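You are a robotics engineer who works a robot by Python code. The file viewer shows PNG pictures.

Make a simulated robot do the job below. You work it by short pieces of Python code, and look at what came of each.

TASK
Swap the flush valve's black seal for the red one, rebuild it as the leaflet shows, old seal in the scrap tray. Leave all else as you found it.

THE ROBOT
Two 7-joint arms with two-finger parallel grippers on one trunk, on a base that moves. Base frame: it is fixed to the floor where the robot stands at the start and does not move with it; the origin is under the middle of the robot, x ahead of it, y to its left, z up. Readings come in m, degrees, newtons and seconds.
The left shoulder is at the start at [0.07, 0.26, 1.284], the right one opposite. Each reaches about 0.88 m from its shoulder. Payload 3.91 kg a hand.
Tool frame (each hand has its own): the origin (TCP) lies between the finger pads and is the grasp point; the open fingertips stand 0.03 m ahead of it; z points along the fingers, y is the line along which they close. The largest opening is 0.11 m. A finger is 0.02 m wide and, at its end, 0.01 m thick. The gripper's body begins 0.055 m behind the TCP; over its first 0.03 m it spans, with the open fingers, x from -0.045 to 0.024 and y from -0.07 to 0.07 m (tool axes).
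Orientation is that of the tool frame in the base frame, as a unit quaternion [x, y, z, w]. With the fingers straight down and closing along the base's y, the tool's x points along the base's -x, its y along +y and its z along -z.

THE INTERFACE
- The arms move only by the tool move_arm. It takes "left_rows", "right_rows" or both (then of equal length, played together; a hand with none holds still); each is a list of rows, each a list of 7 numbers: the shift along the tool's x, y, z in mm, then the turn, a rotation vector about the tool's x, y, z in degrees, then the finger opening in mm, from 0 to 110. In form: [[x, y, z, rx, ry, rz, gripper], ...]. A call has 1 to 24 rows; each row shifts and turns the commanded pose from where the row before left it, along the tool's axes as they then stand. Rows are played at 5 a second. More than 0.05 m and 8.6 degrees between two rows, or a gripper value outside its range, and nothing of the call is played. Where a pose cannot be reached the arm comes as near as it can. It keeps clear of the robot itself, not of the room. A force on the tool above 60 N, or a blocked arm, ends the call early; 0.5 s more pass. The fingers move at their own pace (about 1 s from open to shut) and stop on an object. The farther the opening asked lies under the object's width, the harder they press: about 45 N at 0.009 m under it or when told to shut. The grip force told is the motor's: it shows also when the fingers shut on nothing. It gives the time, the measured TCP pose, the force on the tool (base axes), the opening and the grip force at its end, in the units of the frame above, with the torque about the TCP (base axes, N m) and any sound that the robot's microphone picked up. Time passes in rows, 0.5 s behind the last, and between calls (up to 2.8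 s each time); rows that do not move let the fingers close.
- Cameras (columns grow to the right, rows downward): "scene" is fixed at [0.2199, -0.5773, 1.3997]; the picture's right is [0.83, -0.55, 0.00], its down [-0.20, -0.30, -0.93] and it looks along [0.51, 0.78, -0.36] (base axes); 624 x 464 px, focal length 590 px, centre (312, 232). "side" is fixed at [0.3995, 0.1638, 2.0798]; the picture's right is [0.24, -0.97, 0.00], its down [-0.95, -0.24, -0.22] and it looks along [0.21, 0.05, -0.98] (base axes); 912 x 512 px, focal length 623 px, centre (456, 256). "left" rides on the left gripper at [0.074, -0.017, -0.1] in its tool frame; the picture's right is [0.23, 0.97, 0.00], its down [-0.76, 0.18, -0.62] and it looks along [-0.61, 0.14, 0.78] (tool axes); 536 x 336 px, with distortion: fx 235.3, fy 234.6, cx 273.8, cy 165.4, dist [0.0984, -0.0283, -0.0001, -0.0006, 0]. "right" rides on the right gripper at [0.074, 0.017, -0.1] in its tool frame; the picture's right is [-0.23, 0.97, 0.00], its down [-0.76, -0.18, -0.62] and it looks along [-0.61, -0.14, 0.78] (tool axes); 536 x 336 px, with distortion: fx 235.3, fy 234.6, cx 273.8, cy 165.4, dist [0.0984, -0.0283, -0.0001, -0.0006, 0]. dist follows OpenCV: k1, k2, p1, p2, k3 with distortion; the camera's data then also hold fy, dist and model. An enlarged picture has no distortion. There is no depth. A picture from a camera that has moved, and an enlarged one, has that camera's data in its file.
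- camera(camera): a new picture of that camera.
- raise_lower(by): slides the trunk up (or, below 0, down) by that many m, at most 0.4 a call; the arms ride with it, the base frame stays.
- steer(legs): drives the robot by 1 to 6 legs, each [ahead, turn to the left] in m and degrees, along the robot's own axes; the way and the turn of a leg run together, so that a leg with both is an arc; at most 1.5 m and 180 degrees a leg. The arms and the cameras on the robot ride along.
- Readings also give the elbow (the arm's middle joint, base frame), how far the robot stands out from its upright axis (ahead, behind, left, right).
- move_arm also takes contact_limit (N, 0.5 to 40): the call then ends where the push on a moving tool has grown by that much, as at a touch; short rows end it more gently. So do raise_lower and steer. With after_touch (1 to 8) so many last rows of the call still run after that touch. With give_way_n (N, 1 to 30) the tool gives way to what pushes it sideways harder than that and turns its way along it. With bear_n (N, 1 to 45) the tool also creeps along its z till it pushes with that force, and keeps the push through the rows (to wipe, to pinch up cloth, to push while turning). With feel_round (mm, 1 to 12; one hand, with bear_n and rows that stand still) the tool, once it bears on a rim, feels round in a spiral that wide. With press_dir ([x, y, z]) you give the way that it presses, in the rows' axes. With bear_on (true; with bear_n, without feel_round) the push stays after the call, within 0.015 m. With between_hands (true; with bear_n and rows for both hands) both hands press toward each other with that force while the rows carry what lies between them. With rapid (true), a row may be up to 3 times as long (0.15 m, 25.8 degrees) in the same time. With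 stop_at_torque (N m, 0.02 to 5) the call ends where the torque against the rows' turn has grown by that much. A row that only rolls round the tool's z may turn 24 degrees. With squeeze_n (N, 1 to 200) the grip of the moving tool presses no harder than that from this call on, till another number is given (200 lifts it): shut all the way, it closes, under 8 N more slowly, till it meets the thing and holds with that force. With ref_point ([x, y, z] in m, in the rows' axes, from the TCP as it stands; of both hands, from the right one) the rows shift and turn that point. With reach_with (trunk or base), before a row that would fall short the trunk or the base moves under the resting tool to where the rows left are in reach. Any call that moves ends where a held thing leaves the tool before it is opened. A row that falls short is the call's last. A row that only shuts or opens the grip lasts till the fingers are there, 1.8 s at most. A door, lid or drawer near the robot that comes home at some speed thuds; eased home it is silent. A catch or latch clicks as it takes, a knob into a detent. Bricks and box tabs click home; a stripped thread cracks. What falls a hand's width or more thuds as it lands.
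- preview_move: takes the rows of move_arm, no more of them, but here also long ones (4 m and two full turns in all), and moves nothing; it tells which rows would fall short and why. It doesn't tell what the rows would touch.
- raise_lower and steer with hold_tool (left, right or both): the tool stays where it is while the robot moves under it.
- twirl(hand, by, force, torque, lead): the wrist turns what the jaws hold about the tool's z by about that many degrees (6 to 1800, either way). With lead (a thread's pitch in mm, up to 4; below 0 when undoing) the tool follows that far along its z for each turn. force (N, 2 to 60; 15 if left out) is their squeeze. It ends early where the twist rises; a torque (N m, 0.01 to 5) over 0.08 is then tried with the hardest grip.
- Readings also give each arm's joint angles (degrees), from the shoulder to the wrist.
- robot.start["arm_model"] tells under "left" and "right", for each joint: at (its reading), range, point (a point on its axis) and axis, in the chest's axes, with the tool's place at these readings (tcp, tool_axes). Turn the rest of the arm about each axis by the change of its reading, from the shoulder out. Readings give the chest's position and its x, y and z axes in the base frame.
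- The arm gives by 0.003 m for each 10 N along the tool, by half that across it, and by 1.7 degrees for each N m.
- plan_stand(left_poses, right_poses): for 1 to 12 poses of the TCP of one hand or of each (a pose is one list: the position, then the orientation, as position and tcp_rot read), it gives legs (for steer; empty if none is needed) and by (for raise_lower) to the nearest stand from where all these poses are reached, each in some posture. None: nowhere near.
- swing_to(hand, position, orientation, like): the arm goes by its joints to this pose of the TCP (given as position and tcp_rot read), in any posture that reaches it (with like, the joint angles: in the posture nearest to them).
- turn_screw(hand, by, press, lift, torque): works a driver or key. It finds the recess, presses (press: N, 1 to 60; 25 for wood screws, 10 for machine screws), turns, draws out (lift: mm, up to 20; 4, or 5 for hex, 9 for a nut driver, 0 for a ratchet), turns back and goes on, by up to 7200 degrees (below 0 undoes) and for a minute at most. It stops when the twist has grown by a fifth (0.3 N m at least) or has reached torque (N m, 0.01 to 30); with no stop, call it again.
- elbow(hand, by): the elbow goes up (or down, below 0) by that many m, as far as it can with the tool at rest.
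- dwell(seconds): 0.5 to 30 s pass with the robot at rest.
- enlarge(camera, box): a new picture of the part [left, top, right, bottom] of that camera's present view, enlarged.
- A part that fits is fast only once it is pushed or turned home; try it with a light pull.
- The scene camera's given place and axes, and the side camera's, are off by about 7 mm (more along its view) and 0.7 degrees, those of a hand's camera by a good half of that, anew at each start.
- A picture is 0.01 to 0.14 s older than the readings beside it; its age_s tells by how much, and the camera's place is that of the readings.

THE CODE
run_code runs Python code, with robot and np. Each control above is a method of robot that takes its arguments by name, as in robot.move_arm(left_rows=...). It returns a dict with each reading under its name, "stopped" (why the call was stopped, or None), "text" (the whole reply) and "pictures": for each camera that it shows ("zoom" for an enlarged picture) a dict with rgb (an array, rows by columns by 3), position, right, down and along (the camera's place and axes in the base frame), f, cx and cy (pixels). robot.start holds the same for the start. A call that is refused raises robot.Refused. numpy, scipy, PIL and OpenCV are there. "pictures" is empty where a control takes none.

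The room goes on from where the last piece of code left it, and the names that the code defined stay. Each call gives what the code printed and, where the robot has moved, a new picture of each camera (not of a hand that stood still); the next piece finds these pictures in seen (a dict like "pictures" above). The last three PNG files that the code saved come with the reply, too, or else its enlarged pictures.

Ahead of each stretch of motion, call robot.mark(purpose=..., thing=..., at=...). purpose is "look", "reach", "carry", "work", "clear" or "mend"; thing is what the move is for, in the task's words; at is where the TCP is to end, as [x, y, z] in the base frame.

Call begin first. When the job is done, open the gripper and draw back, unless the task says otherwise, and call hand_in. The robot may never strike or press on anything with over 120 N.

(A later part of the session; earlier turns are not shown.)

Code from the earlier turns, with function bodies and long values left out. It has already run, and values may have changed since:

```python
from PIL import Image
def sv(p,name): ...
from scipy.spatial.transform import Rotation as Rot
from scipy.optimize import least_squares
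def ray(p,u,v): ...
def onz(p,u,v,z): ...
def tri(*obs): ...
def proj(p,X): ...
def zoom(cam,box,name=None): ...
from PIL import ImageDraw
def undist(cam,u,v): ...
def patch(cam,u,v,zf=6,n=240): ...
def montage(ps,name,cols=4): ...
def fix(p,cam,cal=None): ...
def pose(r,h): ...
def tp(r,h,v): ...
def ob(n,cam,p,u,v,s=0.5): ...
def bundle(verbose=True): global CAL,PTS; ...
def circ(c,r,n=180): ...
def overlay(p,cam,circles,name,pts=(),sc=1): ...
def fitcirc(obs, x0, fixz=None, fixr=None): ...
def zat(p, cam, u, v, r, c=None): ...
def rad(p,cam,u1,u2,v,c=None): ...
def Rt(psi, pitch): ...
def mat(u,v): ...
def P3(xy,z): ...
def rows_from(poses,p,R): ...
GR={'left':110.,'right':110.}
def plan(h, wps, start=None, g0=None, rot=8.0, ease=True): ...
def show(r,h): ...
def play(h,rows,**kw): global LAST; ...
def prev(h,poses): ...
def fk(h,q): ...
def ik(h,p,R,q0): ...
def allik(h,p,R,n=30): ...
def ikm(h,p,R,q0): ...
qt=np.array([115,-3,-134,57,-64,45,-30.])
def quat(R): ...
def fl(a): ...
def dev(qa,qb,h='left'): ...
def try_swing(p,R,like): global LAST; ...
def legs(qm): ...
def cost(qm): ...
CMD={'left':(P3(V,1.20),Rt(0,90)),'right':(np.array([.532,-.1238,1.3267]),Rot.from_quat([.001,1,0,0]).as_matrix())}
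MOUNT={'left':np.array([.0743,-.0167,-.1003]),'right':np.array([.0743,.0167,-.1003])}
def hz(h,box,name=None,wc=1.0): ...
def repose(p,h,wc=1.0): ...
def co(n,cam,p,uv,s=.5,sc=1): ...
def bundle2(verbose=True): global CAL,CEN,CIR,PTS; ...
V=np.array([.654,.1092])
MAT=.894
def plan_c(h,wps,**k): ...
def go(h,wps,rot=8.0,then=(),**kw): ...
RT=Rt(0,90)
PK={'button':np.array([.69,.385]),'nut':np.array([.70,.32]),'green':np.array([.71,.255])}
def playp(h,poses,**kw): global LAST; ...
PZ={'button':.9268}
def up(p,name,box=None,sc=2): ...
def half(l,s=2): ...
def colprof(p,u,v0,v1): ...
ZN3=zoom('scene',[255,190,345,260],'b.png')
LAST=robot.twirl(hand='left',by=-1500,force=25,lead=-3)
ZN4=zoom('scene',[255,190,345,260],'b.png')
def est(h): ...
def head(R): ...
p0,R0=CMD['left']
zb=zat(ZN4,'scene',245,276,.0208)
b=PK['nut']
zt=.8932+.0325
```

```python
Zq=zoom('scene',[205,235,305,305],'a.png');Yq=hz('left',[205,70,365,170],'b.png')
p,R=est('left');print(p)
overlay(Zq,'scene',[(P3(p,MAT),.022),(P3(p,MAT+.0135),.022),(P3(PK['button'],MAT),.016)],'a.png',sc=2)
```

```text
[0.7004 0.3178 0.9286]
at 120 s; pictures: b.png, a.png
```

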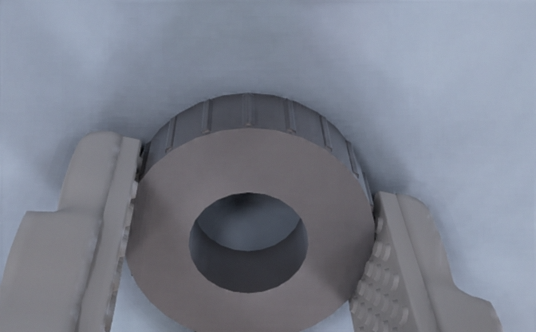

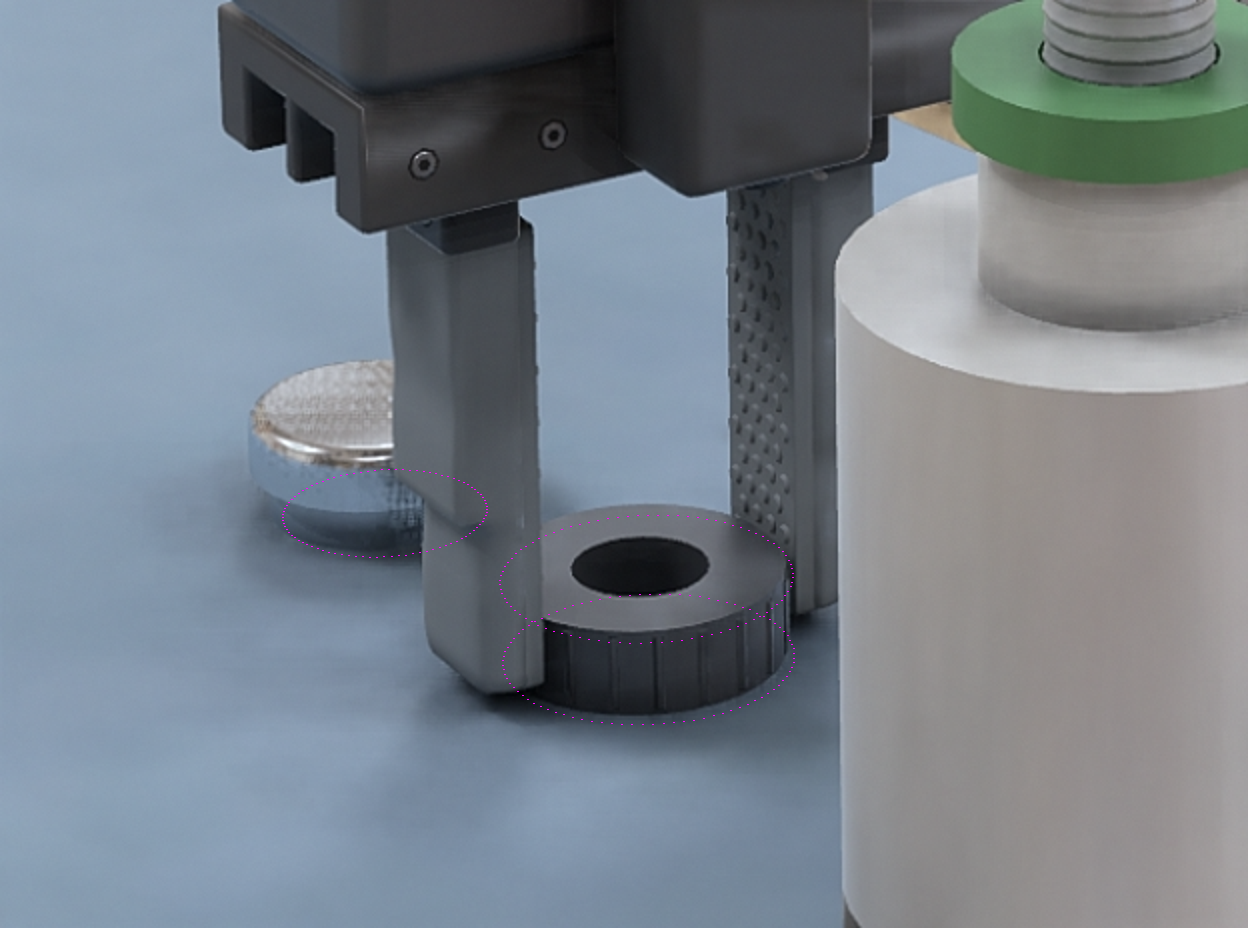

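```python
def sync(h,k=.5,kr=.5):
    p,R=est(h);c,C=CMD[h]
    CMD[h]=(c+k*(p-c),C@Rot.from_rotvec(kr*Rot.from_matrix(C.T@R).as_rotvec()).as_matrix())
sync('left',.8)
p0,R0=CMD['left'];PK['nut']=p0[:2].copy();PZ['nut']=.926
go('left',[(P3(p0,.926),R0,0,2)],then=[0,60])
b=PK['nut']
robot.mark(purpose='reach',thing='green washer',at=fl(P3(V,1.0972)))
go('left',[(P3(b,1.03),Rt(80,90),60,40,.05),(P3([.68,.235],1.165),Rt(40,90),58,45,.06),(P3(V,1.16),Rt(5,90),56,42,.02),(P3(V,1.135),RT,54,22)])
sync('left');Yq=hz('left',[205,50,365,150],'a.png');Zq=zoom('scene',[255,190,345,260],'b.png')
print('green',rad(Zq,'scene',188,375,345),zat(Zq,'scene',282,348,.0207),zat(Zq,'scene',282,382,.0207))
```

```text
t=121.3 left p=[0.7003 0.3184 0.9266] pitch=89.84 head=90.2 roll=-0.16 F=[-0.1, -0.2, -0.7] T=[0.0, -0.01, -0.01] w=0.0598 gf=0.1 stop=None
   j [94.1, 28.0, -123.5, 72.0, -60.8, 12.8, 46.4] elbow [0.5052, 0.4131, 1.2936] chest [0.0919, 0.0, 1.2879] {}
   cmd [0.7003 0.3183 0.926 ] diff mm [0.0095 0.1411 0.6   ] meanF [-0.07, 0.06, 1.58]
t=124.7 left p=[0.6534 0.1104 1.1337] pitch=89.77 head=-0.1 roll=-0.23 F=[0.1, -0.1, 0.1] T=[0.0, 0.01, -0.02] w=0.0537 gf=0.1 stop=None
   j [119.4, 9.2, -120.2, 88.5, -65.8, 29.5, -12.2] elbow [0.4986, 0.2917, 1.461] chest [0.0923, 0.0002, 1.2879] {}
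   cmd [0.654  0.1092 1.135 ] diff mm [-0.6  1.2 -1.3] meanF None
green [20.75  0.09] 1.0738 1.0658
at 125 s; pictures: scene, left, side, a.png, b.png
```

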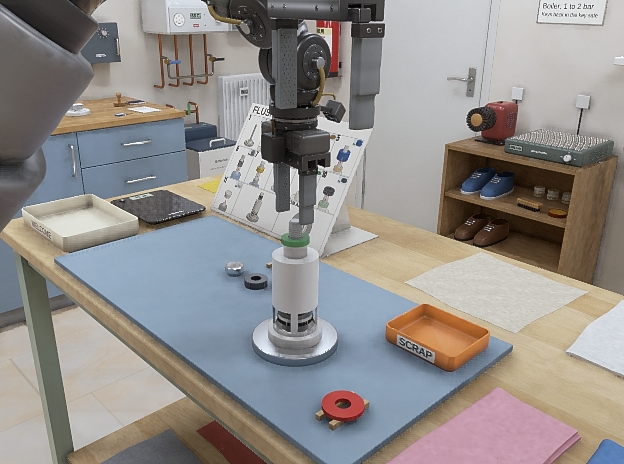

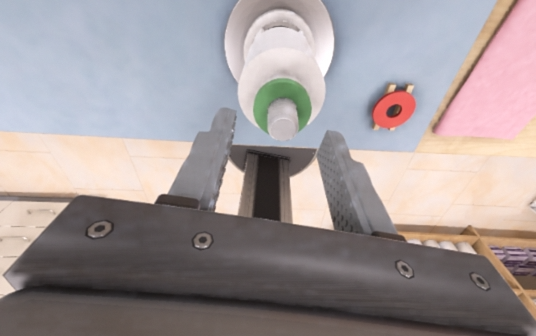

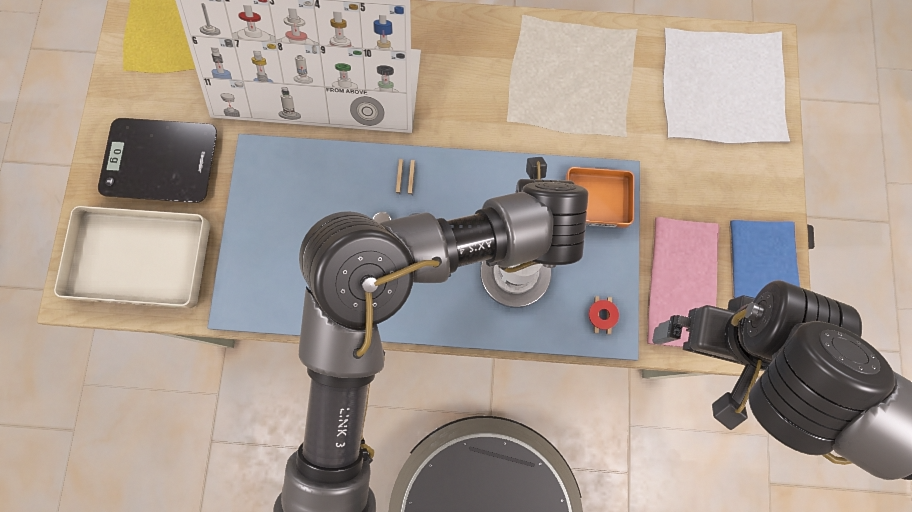

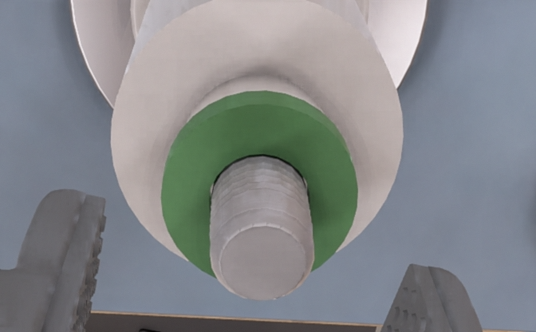

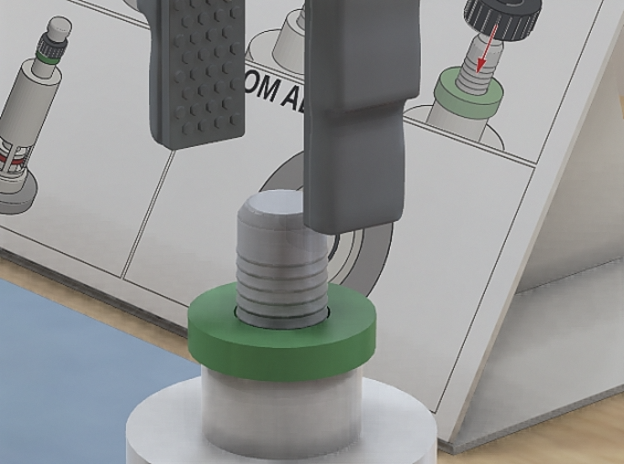

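```python
from scipy.ndimage import map_coordinates,gaussian_filter
def autocirc(p,cam,c,r,fixr=False,win=(10,5,3),arc=None,name=None,minedge=2.0,ret=False):
    q=fix(p,cam);img=gaussian_filter(p['rgb'].astype(float),(0.8,0.8,0));H,W=img.shape[:2]
    x=np.array([c[0],c[1],r],float);z=c[2]
    A=np.radians(np.arange(0,360,3.)) if arc is None else np.radians(np.concatenate([np.arange(a,b,3.) for a,b in arc]))
    for w in win:
        E=np.c_[np.cos(A),np.sin(A),0*A];C=np.array([x[0],x[1],z])
        uv=proj(q,C+x[2]*E);T=proj(q,C+x[2]*np.c_[np.cos(A+.01),np.sin(A+.01),0*A])-uv;n=np.c_[T[:,1],-T[:,0]];n/=np.linalg.norm(n,axis=1)[:,None]
        t=np.arange(-w-1,w+1.01,.25);pts=[];wt=[]
        for a,nn in zip(uv,n):
            s=a+t[:,None]*nn-.5
            if s.min()<1 or s[:,0].max()>W-2 or s[:,1].max()>H-2: continue
            pr=np.array([map_coordinates(img[:,:,k],[s[:,1],s[:,0]],order=1) for k in range(3)]).T
            g=np.linalg.norm(pr[8:]-pr[:-8],axis=1)/2;i=g.argmax()
            if g[i]<minedge or i in(0,len(g)-1): continue
            pts.append(a+t[4+i]*nn)
        pts=np.array(pts);X=np.array([onz(q,u,v,z)[:2] for u,v in pts])
        f=lambda y:(np.linalg.norm(X-y[:2],axis=1)-(r if fixr else y[2]))*1000
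        s=least_squares(f,x,x_scale=.001,loss='cauchy',f_scale=.15);x=s.x
        if fixr:x[2]=r
    good=np.abs(s.fun)<.25
    if name:
        im=Image.fromarray(p['rgb']).resize((W*2,H*2),Image.BICUBIC) if isinstance(name,str) else name
        d=ImageDraw.Draw(im)
        for u,v in proj(q,circ([x[0],x[1],z],x[2],120))*2: d.point((u,v),fill=(255,0,255))
        for (u,v),g in zip(pts*2,good): d.ellipse([u-1,v-1,u+1,v+1],fill=(0,255,0) if g else(255,0,0))
        if isinstance(name,str): im.save(name)
    print('  circle',x[:2],'r',round(x[2]*1000,2),'inl',good.sum(),'/',len(A))
    return (x,pts[good]) if ret else x
def canvas(p): return Image.fromarray(p['rgb']).resize((p['rgb'].shape[1]*2,p['rgb'].shape[0]*2),Image.BICUBIC)
im=canvas(Yq)
g=autocirc(Yq,'left',P3(V,1.0738),.0207,name=im);t=autocirc(Yq,'left',P3(V,1.0995),.008,name=im,win=(6,3));im.save('a.png')
print(Yq['tcp'],CMD['left'][0])
```

```text
circle [0.6534 0.1088] r 21.01 inl 87 / 120
  circle [0.6528 0.1086] r 8.17 inl 78 / 120
[0.6529 0.1113 1.1348] [0.6533 0.1105 1.1349]
at 125 s; pictures: a.png
```

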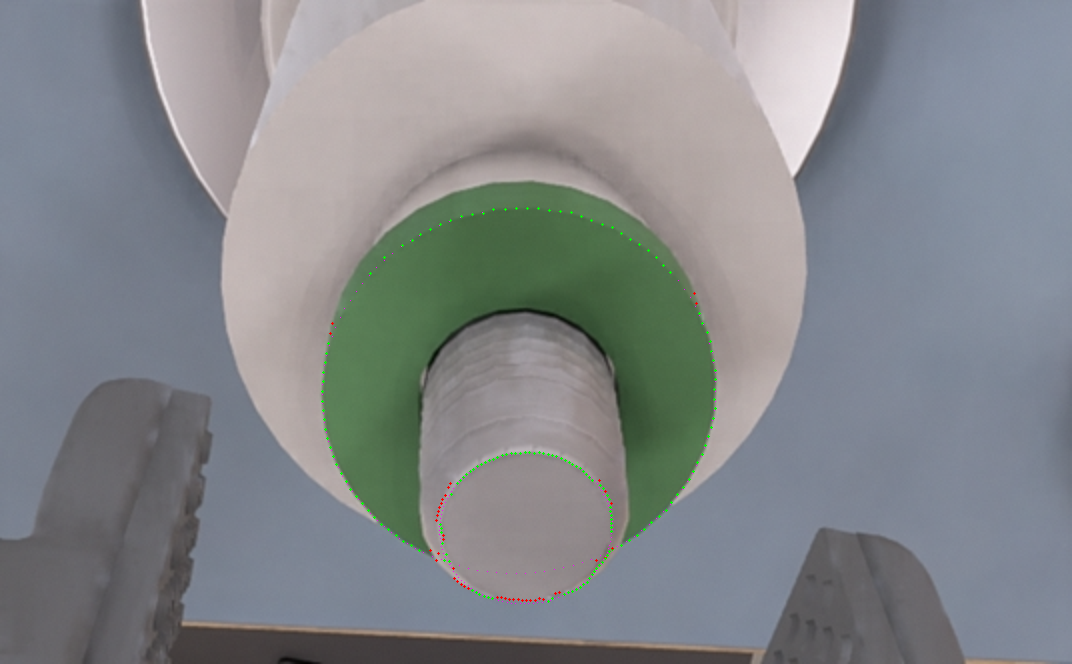

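```python
def anchor(h,Y,xy,ref=None):
    ref=V if ref is None else ref
    c,C=CMD[h];CMD[h]=(P3(Y['tcp'][:2]+ref-xy[:2],c[2]),C)
anchor('left',Yq,np.array([.6533,.1088]))
go('left',[(P3(V,1.12),RT,53,12),(P3(V,1.0975),RT,52,15)],then=[0,0],squeeze_n=20)
YG0=hz('left',[205,70,365,170],'a.png');Zq=zoom('scene',[255,190,345,260],'b.png')
```

```text
t=127.0 left p=[0.6531 0.1076 1.0987] pitch=89.77 head=-0.1 roll=-0.23 F=[0.2, 0.7, 0.0] T=[-0.04, -0.01, 0.02] w=0.0407 gf=16.7 stop=None
   j [116.1, 8.7, -121.8, 88.9, -63.0, 26.2, -10.7] elbow [0.5073, 0.29, 1.439] chest [0.0921, -0.0003, 1.2876] {}
   cmd [0.654  0.1092 1.0975] diff mm [-0.9 -1.6  1.2] meanF [-0.41, -0.25, 0.64]
at 127 s; pictures: scene, left, side, a.png, b.png
```

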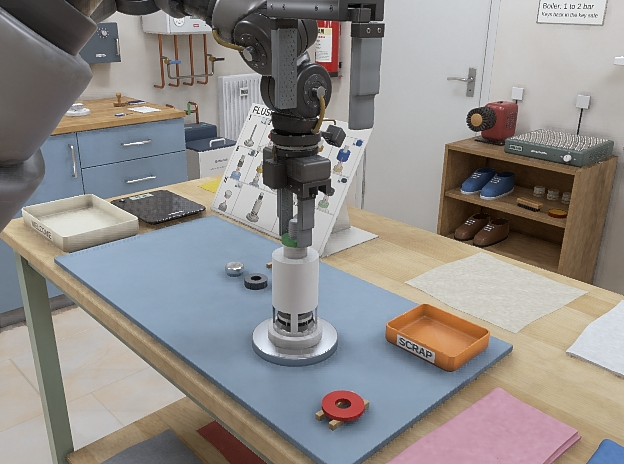

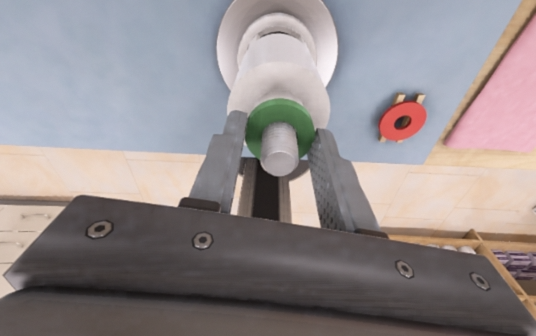

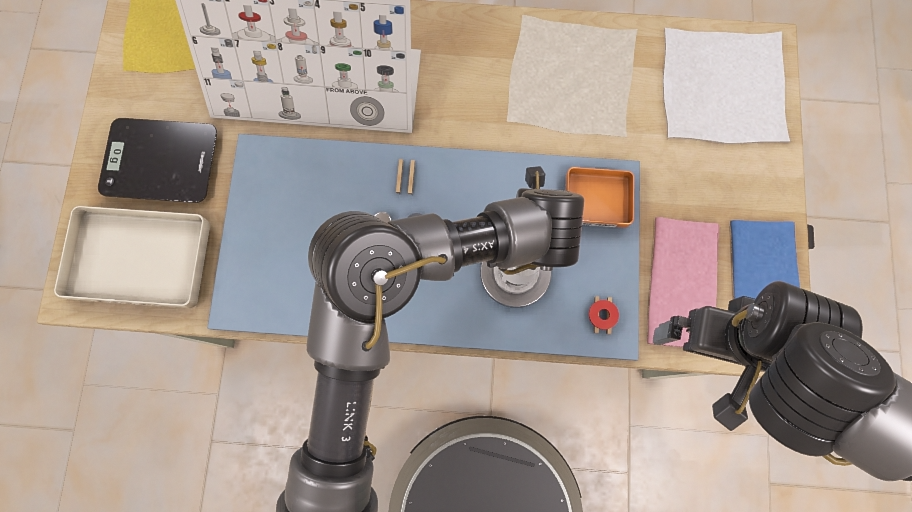

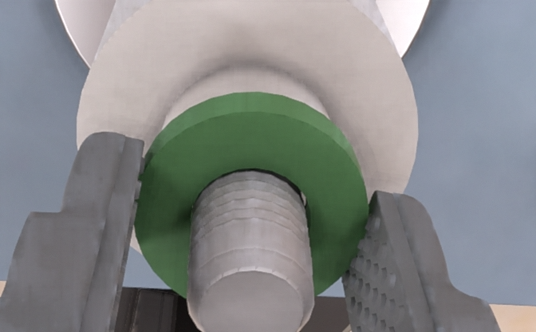

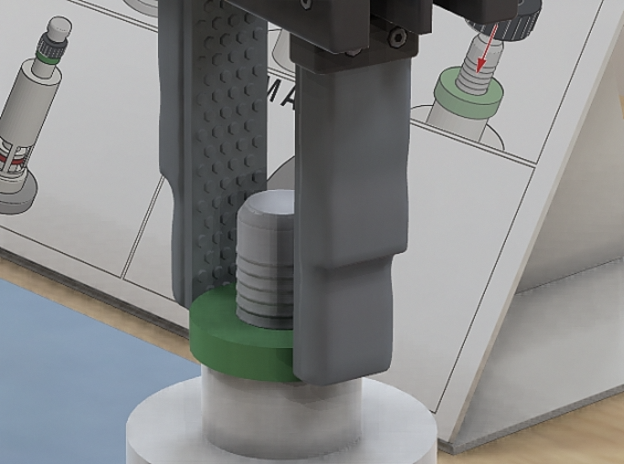

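```python
b=PK['green'];PZ['green']=.9255
robot.mark(purpose='carry',thing='green washer',at=fl(P3(b,.9255)))
Vg=V+[0,.0003]
go('left',[(P3(Vg,1.138),RT,0,12),(P3(Vg,1.158),RT,0,20,.015),(P3([.69,.235],1.155),RT,0,40,.05),(P3(b,1.04),RT,0,40,.05),(P3(b,.934),RT,0,30),(P3(b,.9255),RT,0,4)])
Yq=hz('left',[205,70,365,170],'a.png');Zq=zoom('scene',[215,245,315,315],'b.png')
```

```text
t=130.6 left p=[0.7089 0.2525 0.9268] pitch=89.89 head=0.0 roll=-0.11 F=[-0.3, -0.6, 2.0] T=[0.01, 0.05, 0.01] w=0.0407 gf=17.0 stop=None
   j [94.0, 20.1, -124.5, 70.2, -59.6, 14.3, -37.1] elbow [0.5243, 0.366, 1.2965] chest [0.0921, -0.0003, 1.2909] {}
   cmd [0.71   0.255  0.9255] diff mm [-1.1 -2.5  1.3] meanF None
at 131 s; pictures: scene, left, side, a.png, b.png
```

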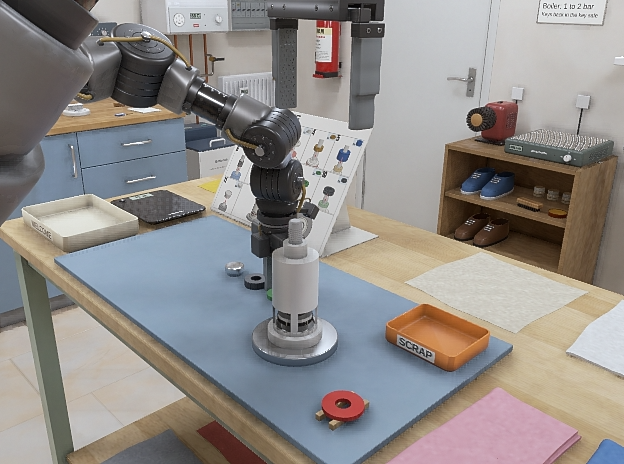

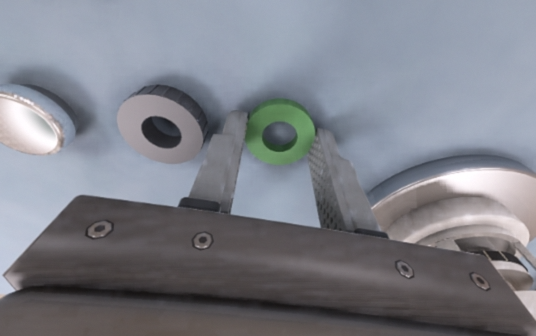

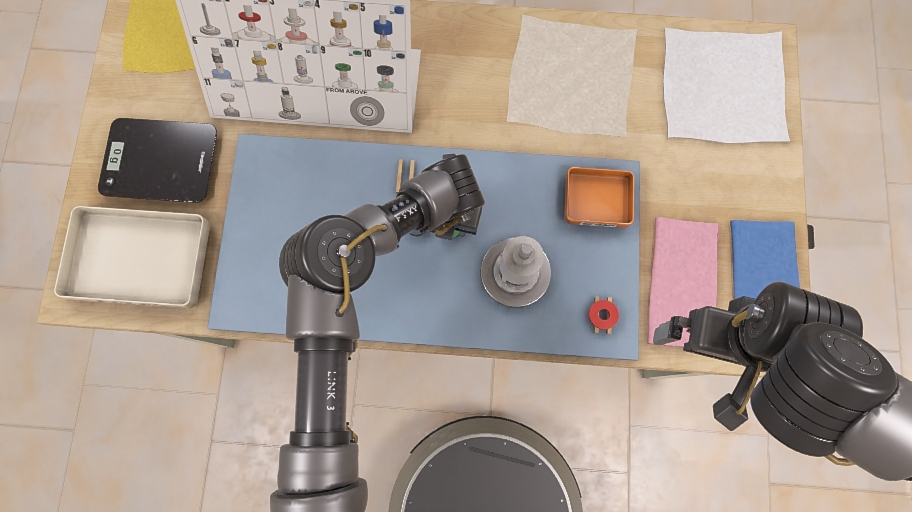

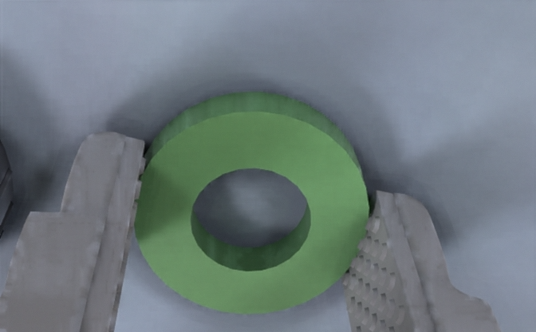

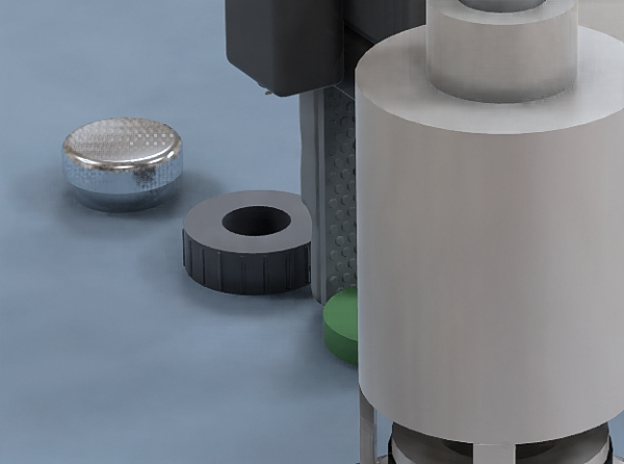

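```python
sync('left',.7);PK['green']=CMD['left'][0][:2].copy();PZ['green']=.926
PK['housing']=np.array([.60,.575])
prev('left',[(P3(PK['green'],1.04),RT),(P3([.69,.235],1.155),RT),(P3(V,1.15),RT),(P3(V,1.08),RT),(P3(V,1.18),RT),(P3(V,1.27),RT),(P3([.63,.3],1.26),RT),(P3(PK['housing'],1.15),RT),(P3(PK['housing'],1.05),RT)])
off=np.array(LAST['chest position'])-[0,0,1.283]
for nm,p,R,qq in[('hi',P3(V,1.27),RT,qt),('park',P3(PK['housing'],1.05),RT,qt),('via',P3([.63,.3],1.26),RT,qt)]:
    q,e,mg=ikm('left',p-off,R,qq);print(nm,q.round(0),round(e,2),round(mg))
```

```text
every row is in reach
hi [ 136.    4. -129.   81.  -64.   51.  -17.] 0.01 18
park [ 116.   59. -131.   78.  -74.   17.  -74.] 0.01 10
via [ 140.   27. -134.   93.  -71.   42.  -34.] 0.01 13
at 131 s; pictures: scene, side
```

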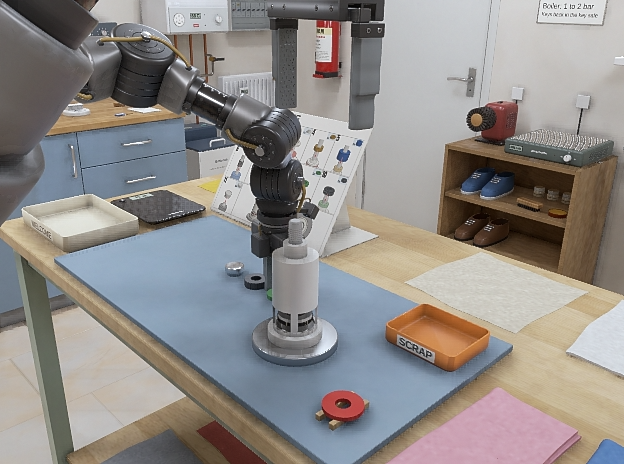

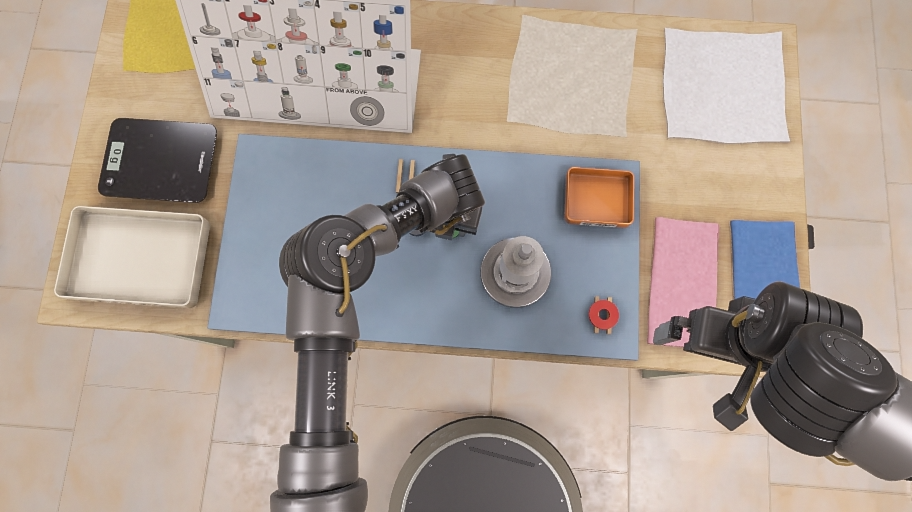

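```python
robot.mark(purpose='clear',thing='green washer',at=fl(P3(PK['green'],.97)))
go('left',[],then=[54])
robot.mark(purpose='reach',thing='valve housing',at=fl(P3(V,1.0795)))
VH=V+[.0002,.0003]
go('left',[(P3(PK['green'],1.04),RT,54,40,.05),(P3([.69,.235],1.16),RT,52,42,.06),(P3(VH,1.158),RT,50,42,.02),(P3(VH,1.125),RT,50,22)])
sync('left');Yq=hz('left',[205,50,365,150],'a.png')
im=canvas(Yq)
g=autocirc(Yq,'left',P3(V,1.0658),.0177,name=im);hh=autocirc(Yq,'left',P3(V,1.0458),.035,name=im);t=autocirc(Yq,'left',P3(V,1.0995),.008,name=im,win=(6,3));im.save('a.png')
print(Yq['tcp'],CMD['left'][0])
```

```text
t=131.2 left p=[0.7091 0.2529 0.9249] pitch=89.89 head=0.0 roll=-0.11 F=[-0.3, -0.4, 2.1] T=[-0.12, 0.01, -0.01] w=0.0546 gf=0.0 stop=None
   j [93.8, 20.1, -124.6, 70.1, -59.4, 14.2, -37.1] elbow [0.5262, 0.3653, 1.2966] chest [0.0924, -0.0001, 1.2908] {}
   cmd [0.7089 0.254  0.9265] diff mm [ 0.185  -1.1202 -1.6384] meanF [-0.6, 0.45, 1.74]
t=134.3 left p=[0.6559 0.1087 1.1253] pitch=89.89 head=0.1 roll=0.11 F=[-0.1, -0.2, -0.1] T=[-0.02, 0.03, 0.02] w=0.0503 gf=0.0 stop=None
   j [116.9, 9.8, -117.0, 87.2, -69.2, 27.6, -13.7] elbow [0.5062, 0.2966, 1.4441] chest [0.0917, 0.0005, 1.2833] {}
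   cmd [0.6542 0.1095 1.125 ] diff mm [ 1.7 -0.8  0.3] meanF None
  circle [0.6544 0.1089] r 17.92 inl 72 / 120
  circle [0.6545 0.1089] r 34.9 inl 90 / 120
  circle [0.654  0.1087] r 8.06 inl 65 / 120
[0.6548 0.1092 1.1248] [0.6546 0.1093 1.1249]
at 134 s; pictures: scene, left, side, a.png
```

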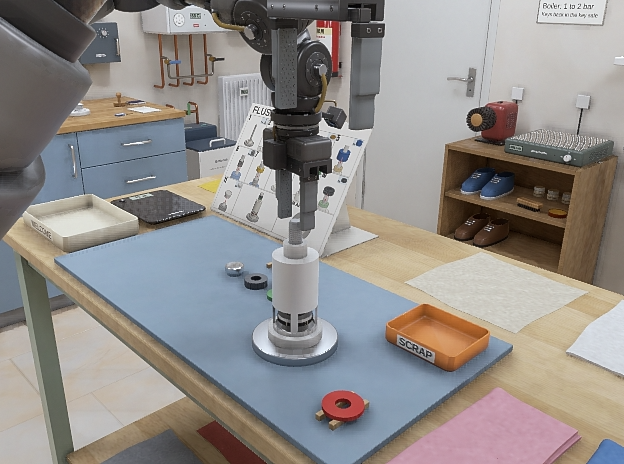

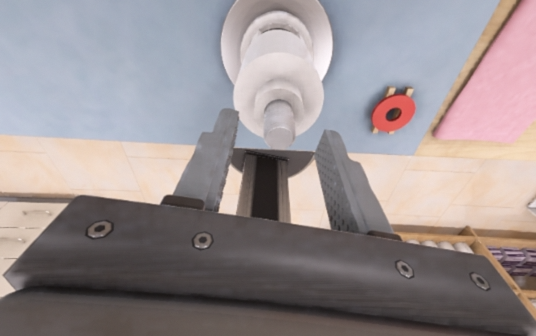

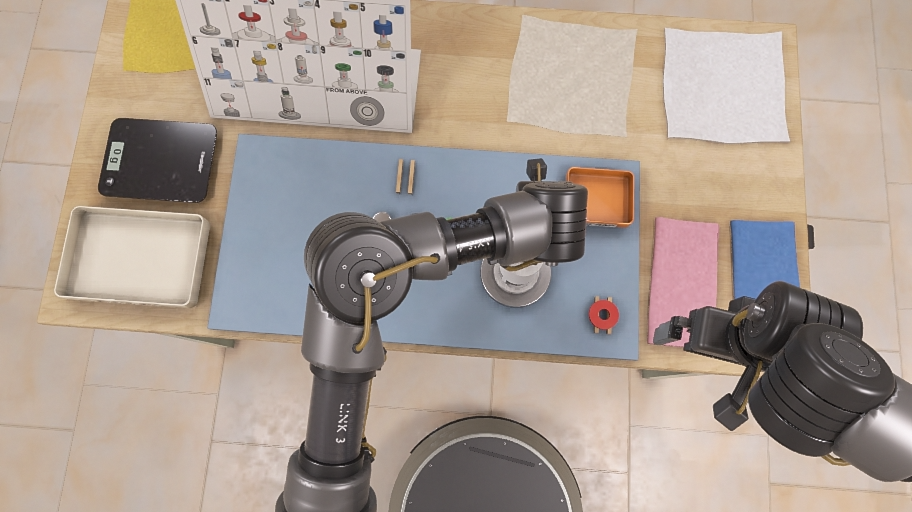

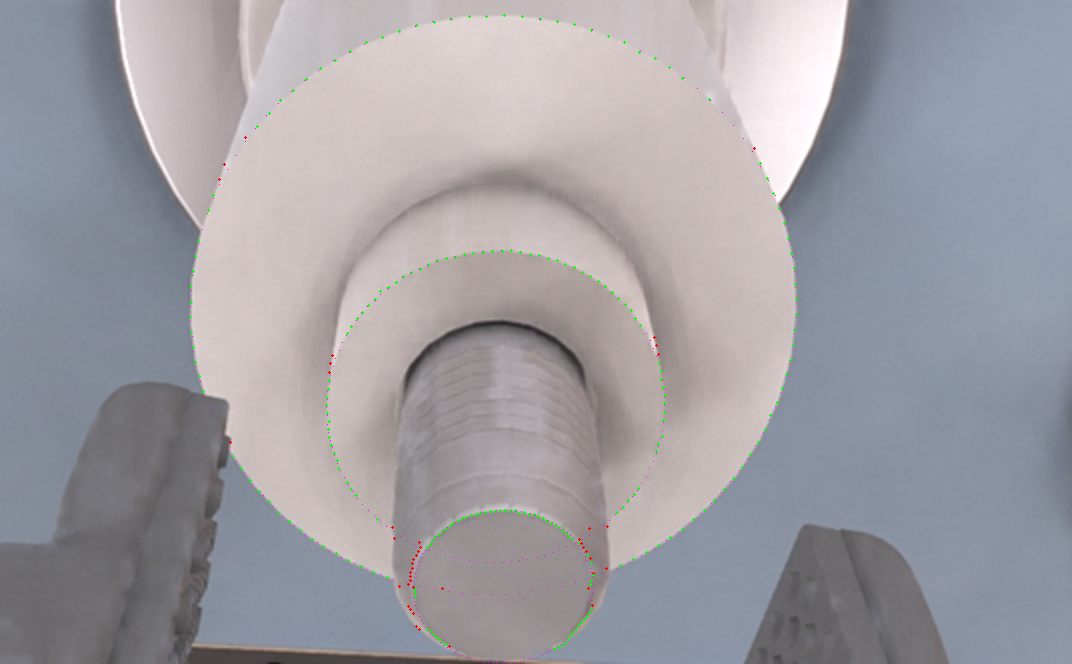

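```python
anchor('left',Yq,np.array([.6544,.1090]))
go('left',[(P3(V,1.0795),RT,48,15)],then=[0,0],squeeze_n=35)
YH0=hz('left',[205,70,365,170],'a.png')
robot.mark(purpose='carry',thing='valve housing',at=fl(P3(PK['housing'],1.048)))
go('left',[(P3(V,1.105),RT,0,5)],contact_limit=15)
Zq=zoom('scene',[235,250,365,370],'b.png')
```

```text
t=136.6 left p=[0.6554 0.1072 1.0796] pitch=89.89 head=0.0 roll=0.00 F=[0.2, -0.7, 0.1] T=[-0.02, 0.01, 0.0] w=0.0349 gf=30.3 stop=None
   j [112.1, 9.7, -117.8, 87.7, -67.0, 22.8, -12.6] elbow [0.514, 0.2958, 1.4147] chest [0.0915, 0.0006, 1.2833] {}
   cmd [0.654  0.1092 1.0795] diff mm [ 1.4 -2.   0.1] meanF [-0.08, -0.26, 0.61]
t=138.2 left p=[0.6566 0.1086 1.1031] pitch=89.84 head=0.1 roll=0.11 F=[0.0, 0.2, -1.6] T=[0.01, 0.0, -0.04] w=0.0346 gf=30.4 stop=None
   j [114.4, 9.8, -116.9, 87.3, -68.6, 25.2, -13.4] elbow [0.5106, 0.2949, 1.4287] chest [0.0917, 0.0006, 1.2833] {}
   cmd [0.654  0.1092 1.105 ] diff mm [ 2.6 -0.6 -1.9] meanF None
at 138 s; pictures: scene, left, side, a.png, b.png
```

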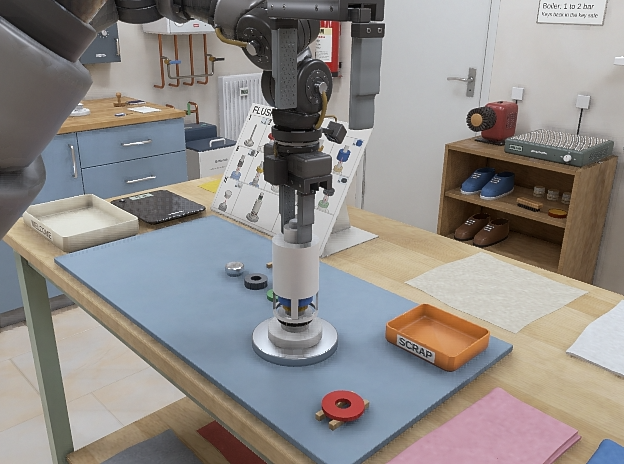

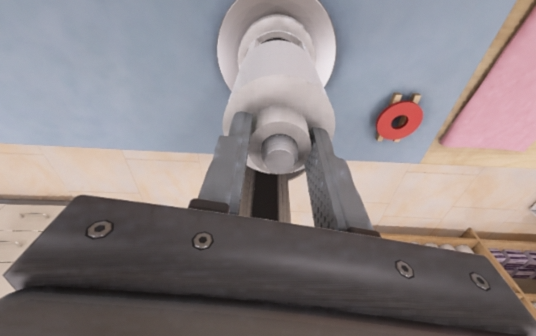

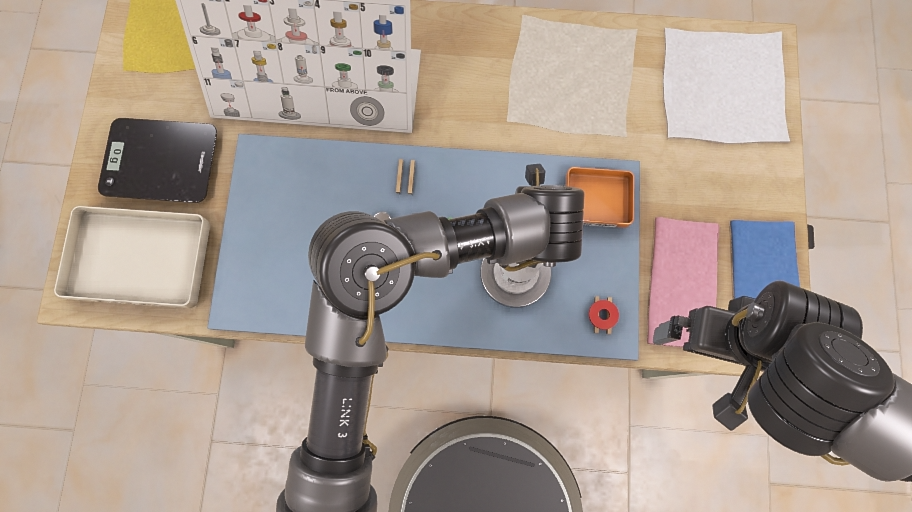

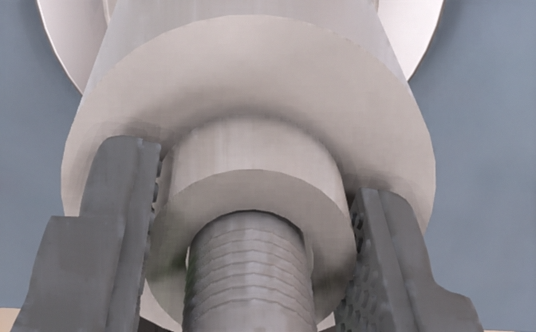

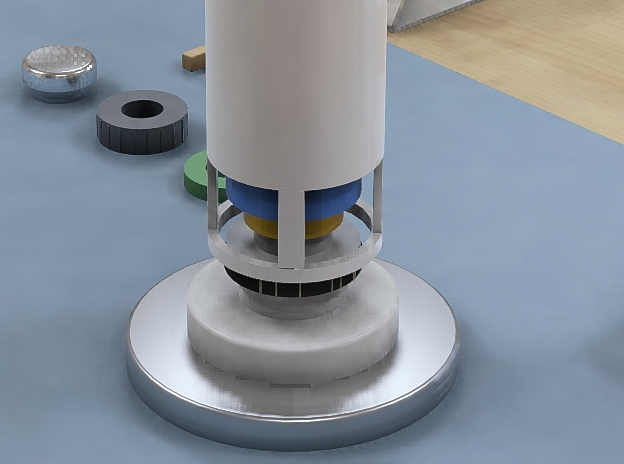

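```python
PK['housing']=np.array([.67,.53]);b=PK['housing']
Vh=V-[.0005,0]
go('left',[(P3(Vh,1.262),RT,0,20),(P3(Vh,1.28),RT,0,25,.015),(P3([.66,.36],1.25),RT,0,40,.1),(P3(b,1.14),RT,0,40,.05),(P3(b,1.056),RT,0,28)])
go('left',[(P3(b,1.044),RT,0,2)],contact_limit=4.5)
Zq=zoom('scene',[230,200,360,370],'b.png');Zr=zoom('scene',[120,150,260,290],'a.png')
```

```text
t=143.6 left p=[0.6728 0.5299 1.054 ] pitch=89.89 head=0.1 roll=-0.00 F=[0.4, -0.4, -0.2] T=[-0.01, 0.0, -0.01] w=0.0346 gf=30.2 stop=None
   j [111.5, 45.0, -132.7, 64.8, -71.5, 25.0, -71.6] elbow [0.4351, 0.5117, 1.3692] chest [0.0916, 0.001, 1.2833] {}
   cmd [0.67  0.53  1.056] diff mm [ 2.8 -0.1 -2. ] meanF None
t=145.1 left p=[0.672  0.5296 1.0497] pitch=89.84 head=0.1 roll=0.11 F=[0.5, -0.5, 0.0] T=[-0.01, 0.01, 0.0] w=0.0346 gf=29.9 stop=stopped in row 5 (left hand): the force on the tool changed by as much as was asked; the commanded pose now lies on the row's line, as far along as the tool got
   j [110.9, 45.0, -132.6, 64.7, -71.0, 24.8, -71.5] elbow [0.4329, 0.5088, 1.3655] chest [0.0914, 0.0007, 1.2832] {}
   cmd [0.67   0.53   1.0497] diff mm [ 2.  -0.4  0. ] meanF None
at 145 s; pictures: scene, left, side, b.png, a.png
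```

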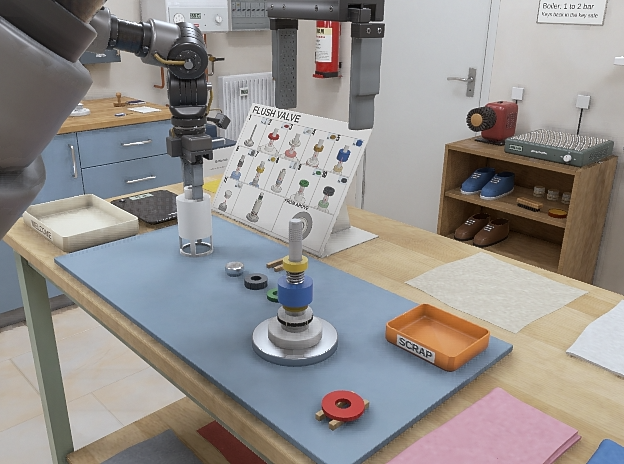

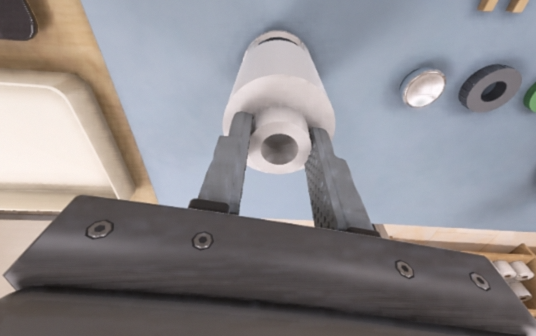

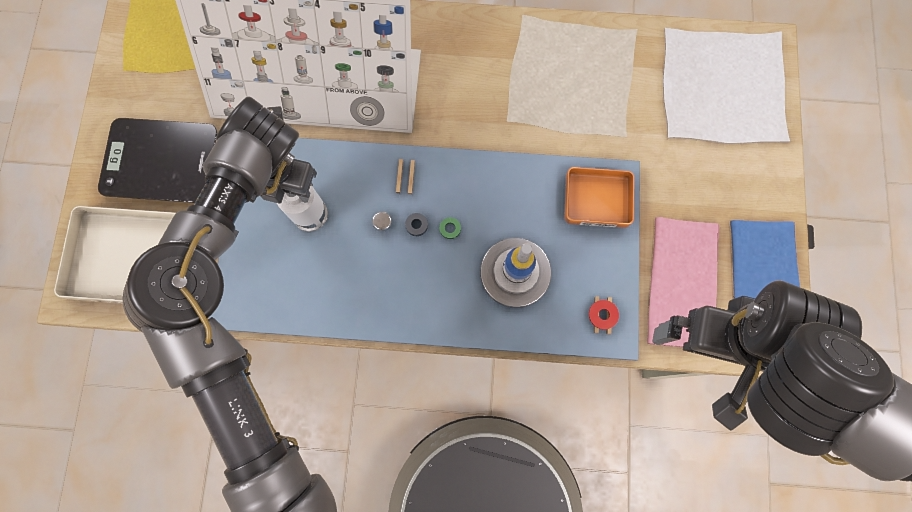

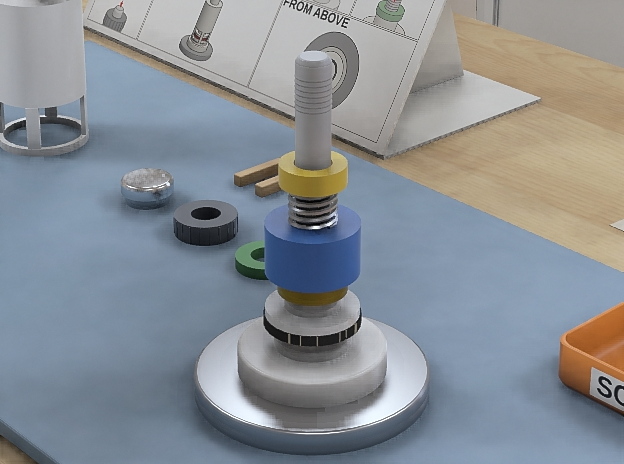

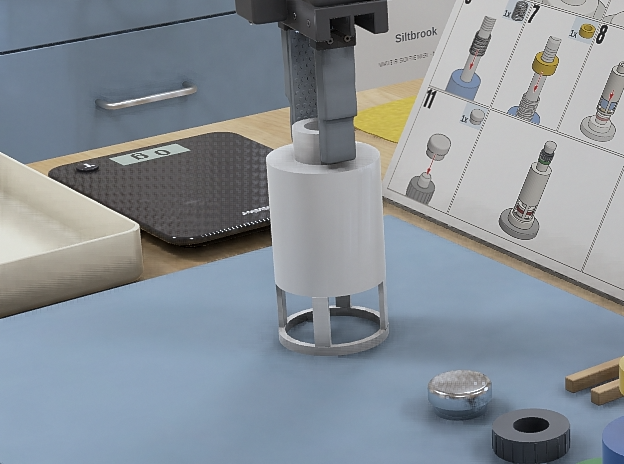

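```python
Zc=zoom('scene',[255,238,345,308],'a.png');Zd=zoom('scene',[255,285,345,355],'b.png')
Ze=zoom('side',[450,225,590,304],'c.png')
up(Zc,'a.png');up(Zd,'b.png')
```

```text
at 145 s; pictures: c.png, a.png, b.png
```

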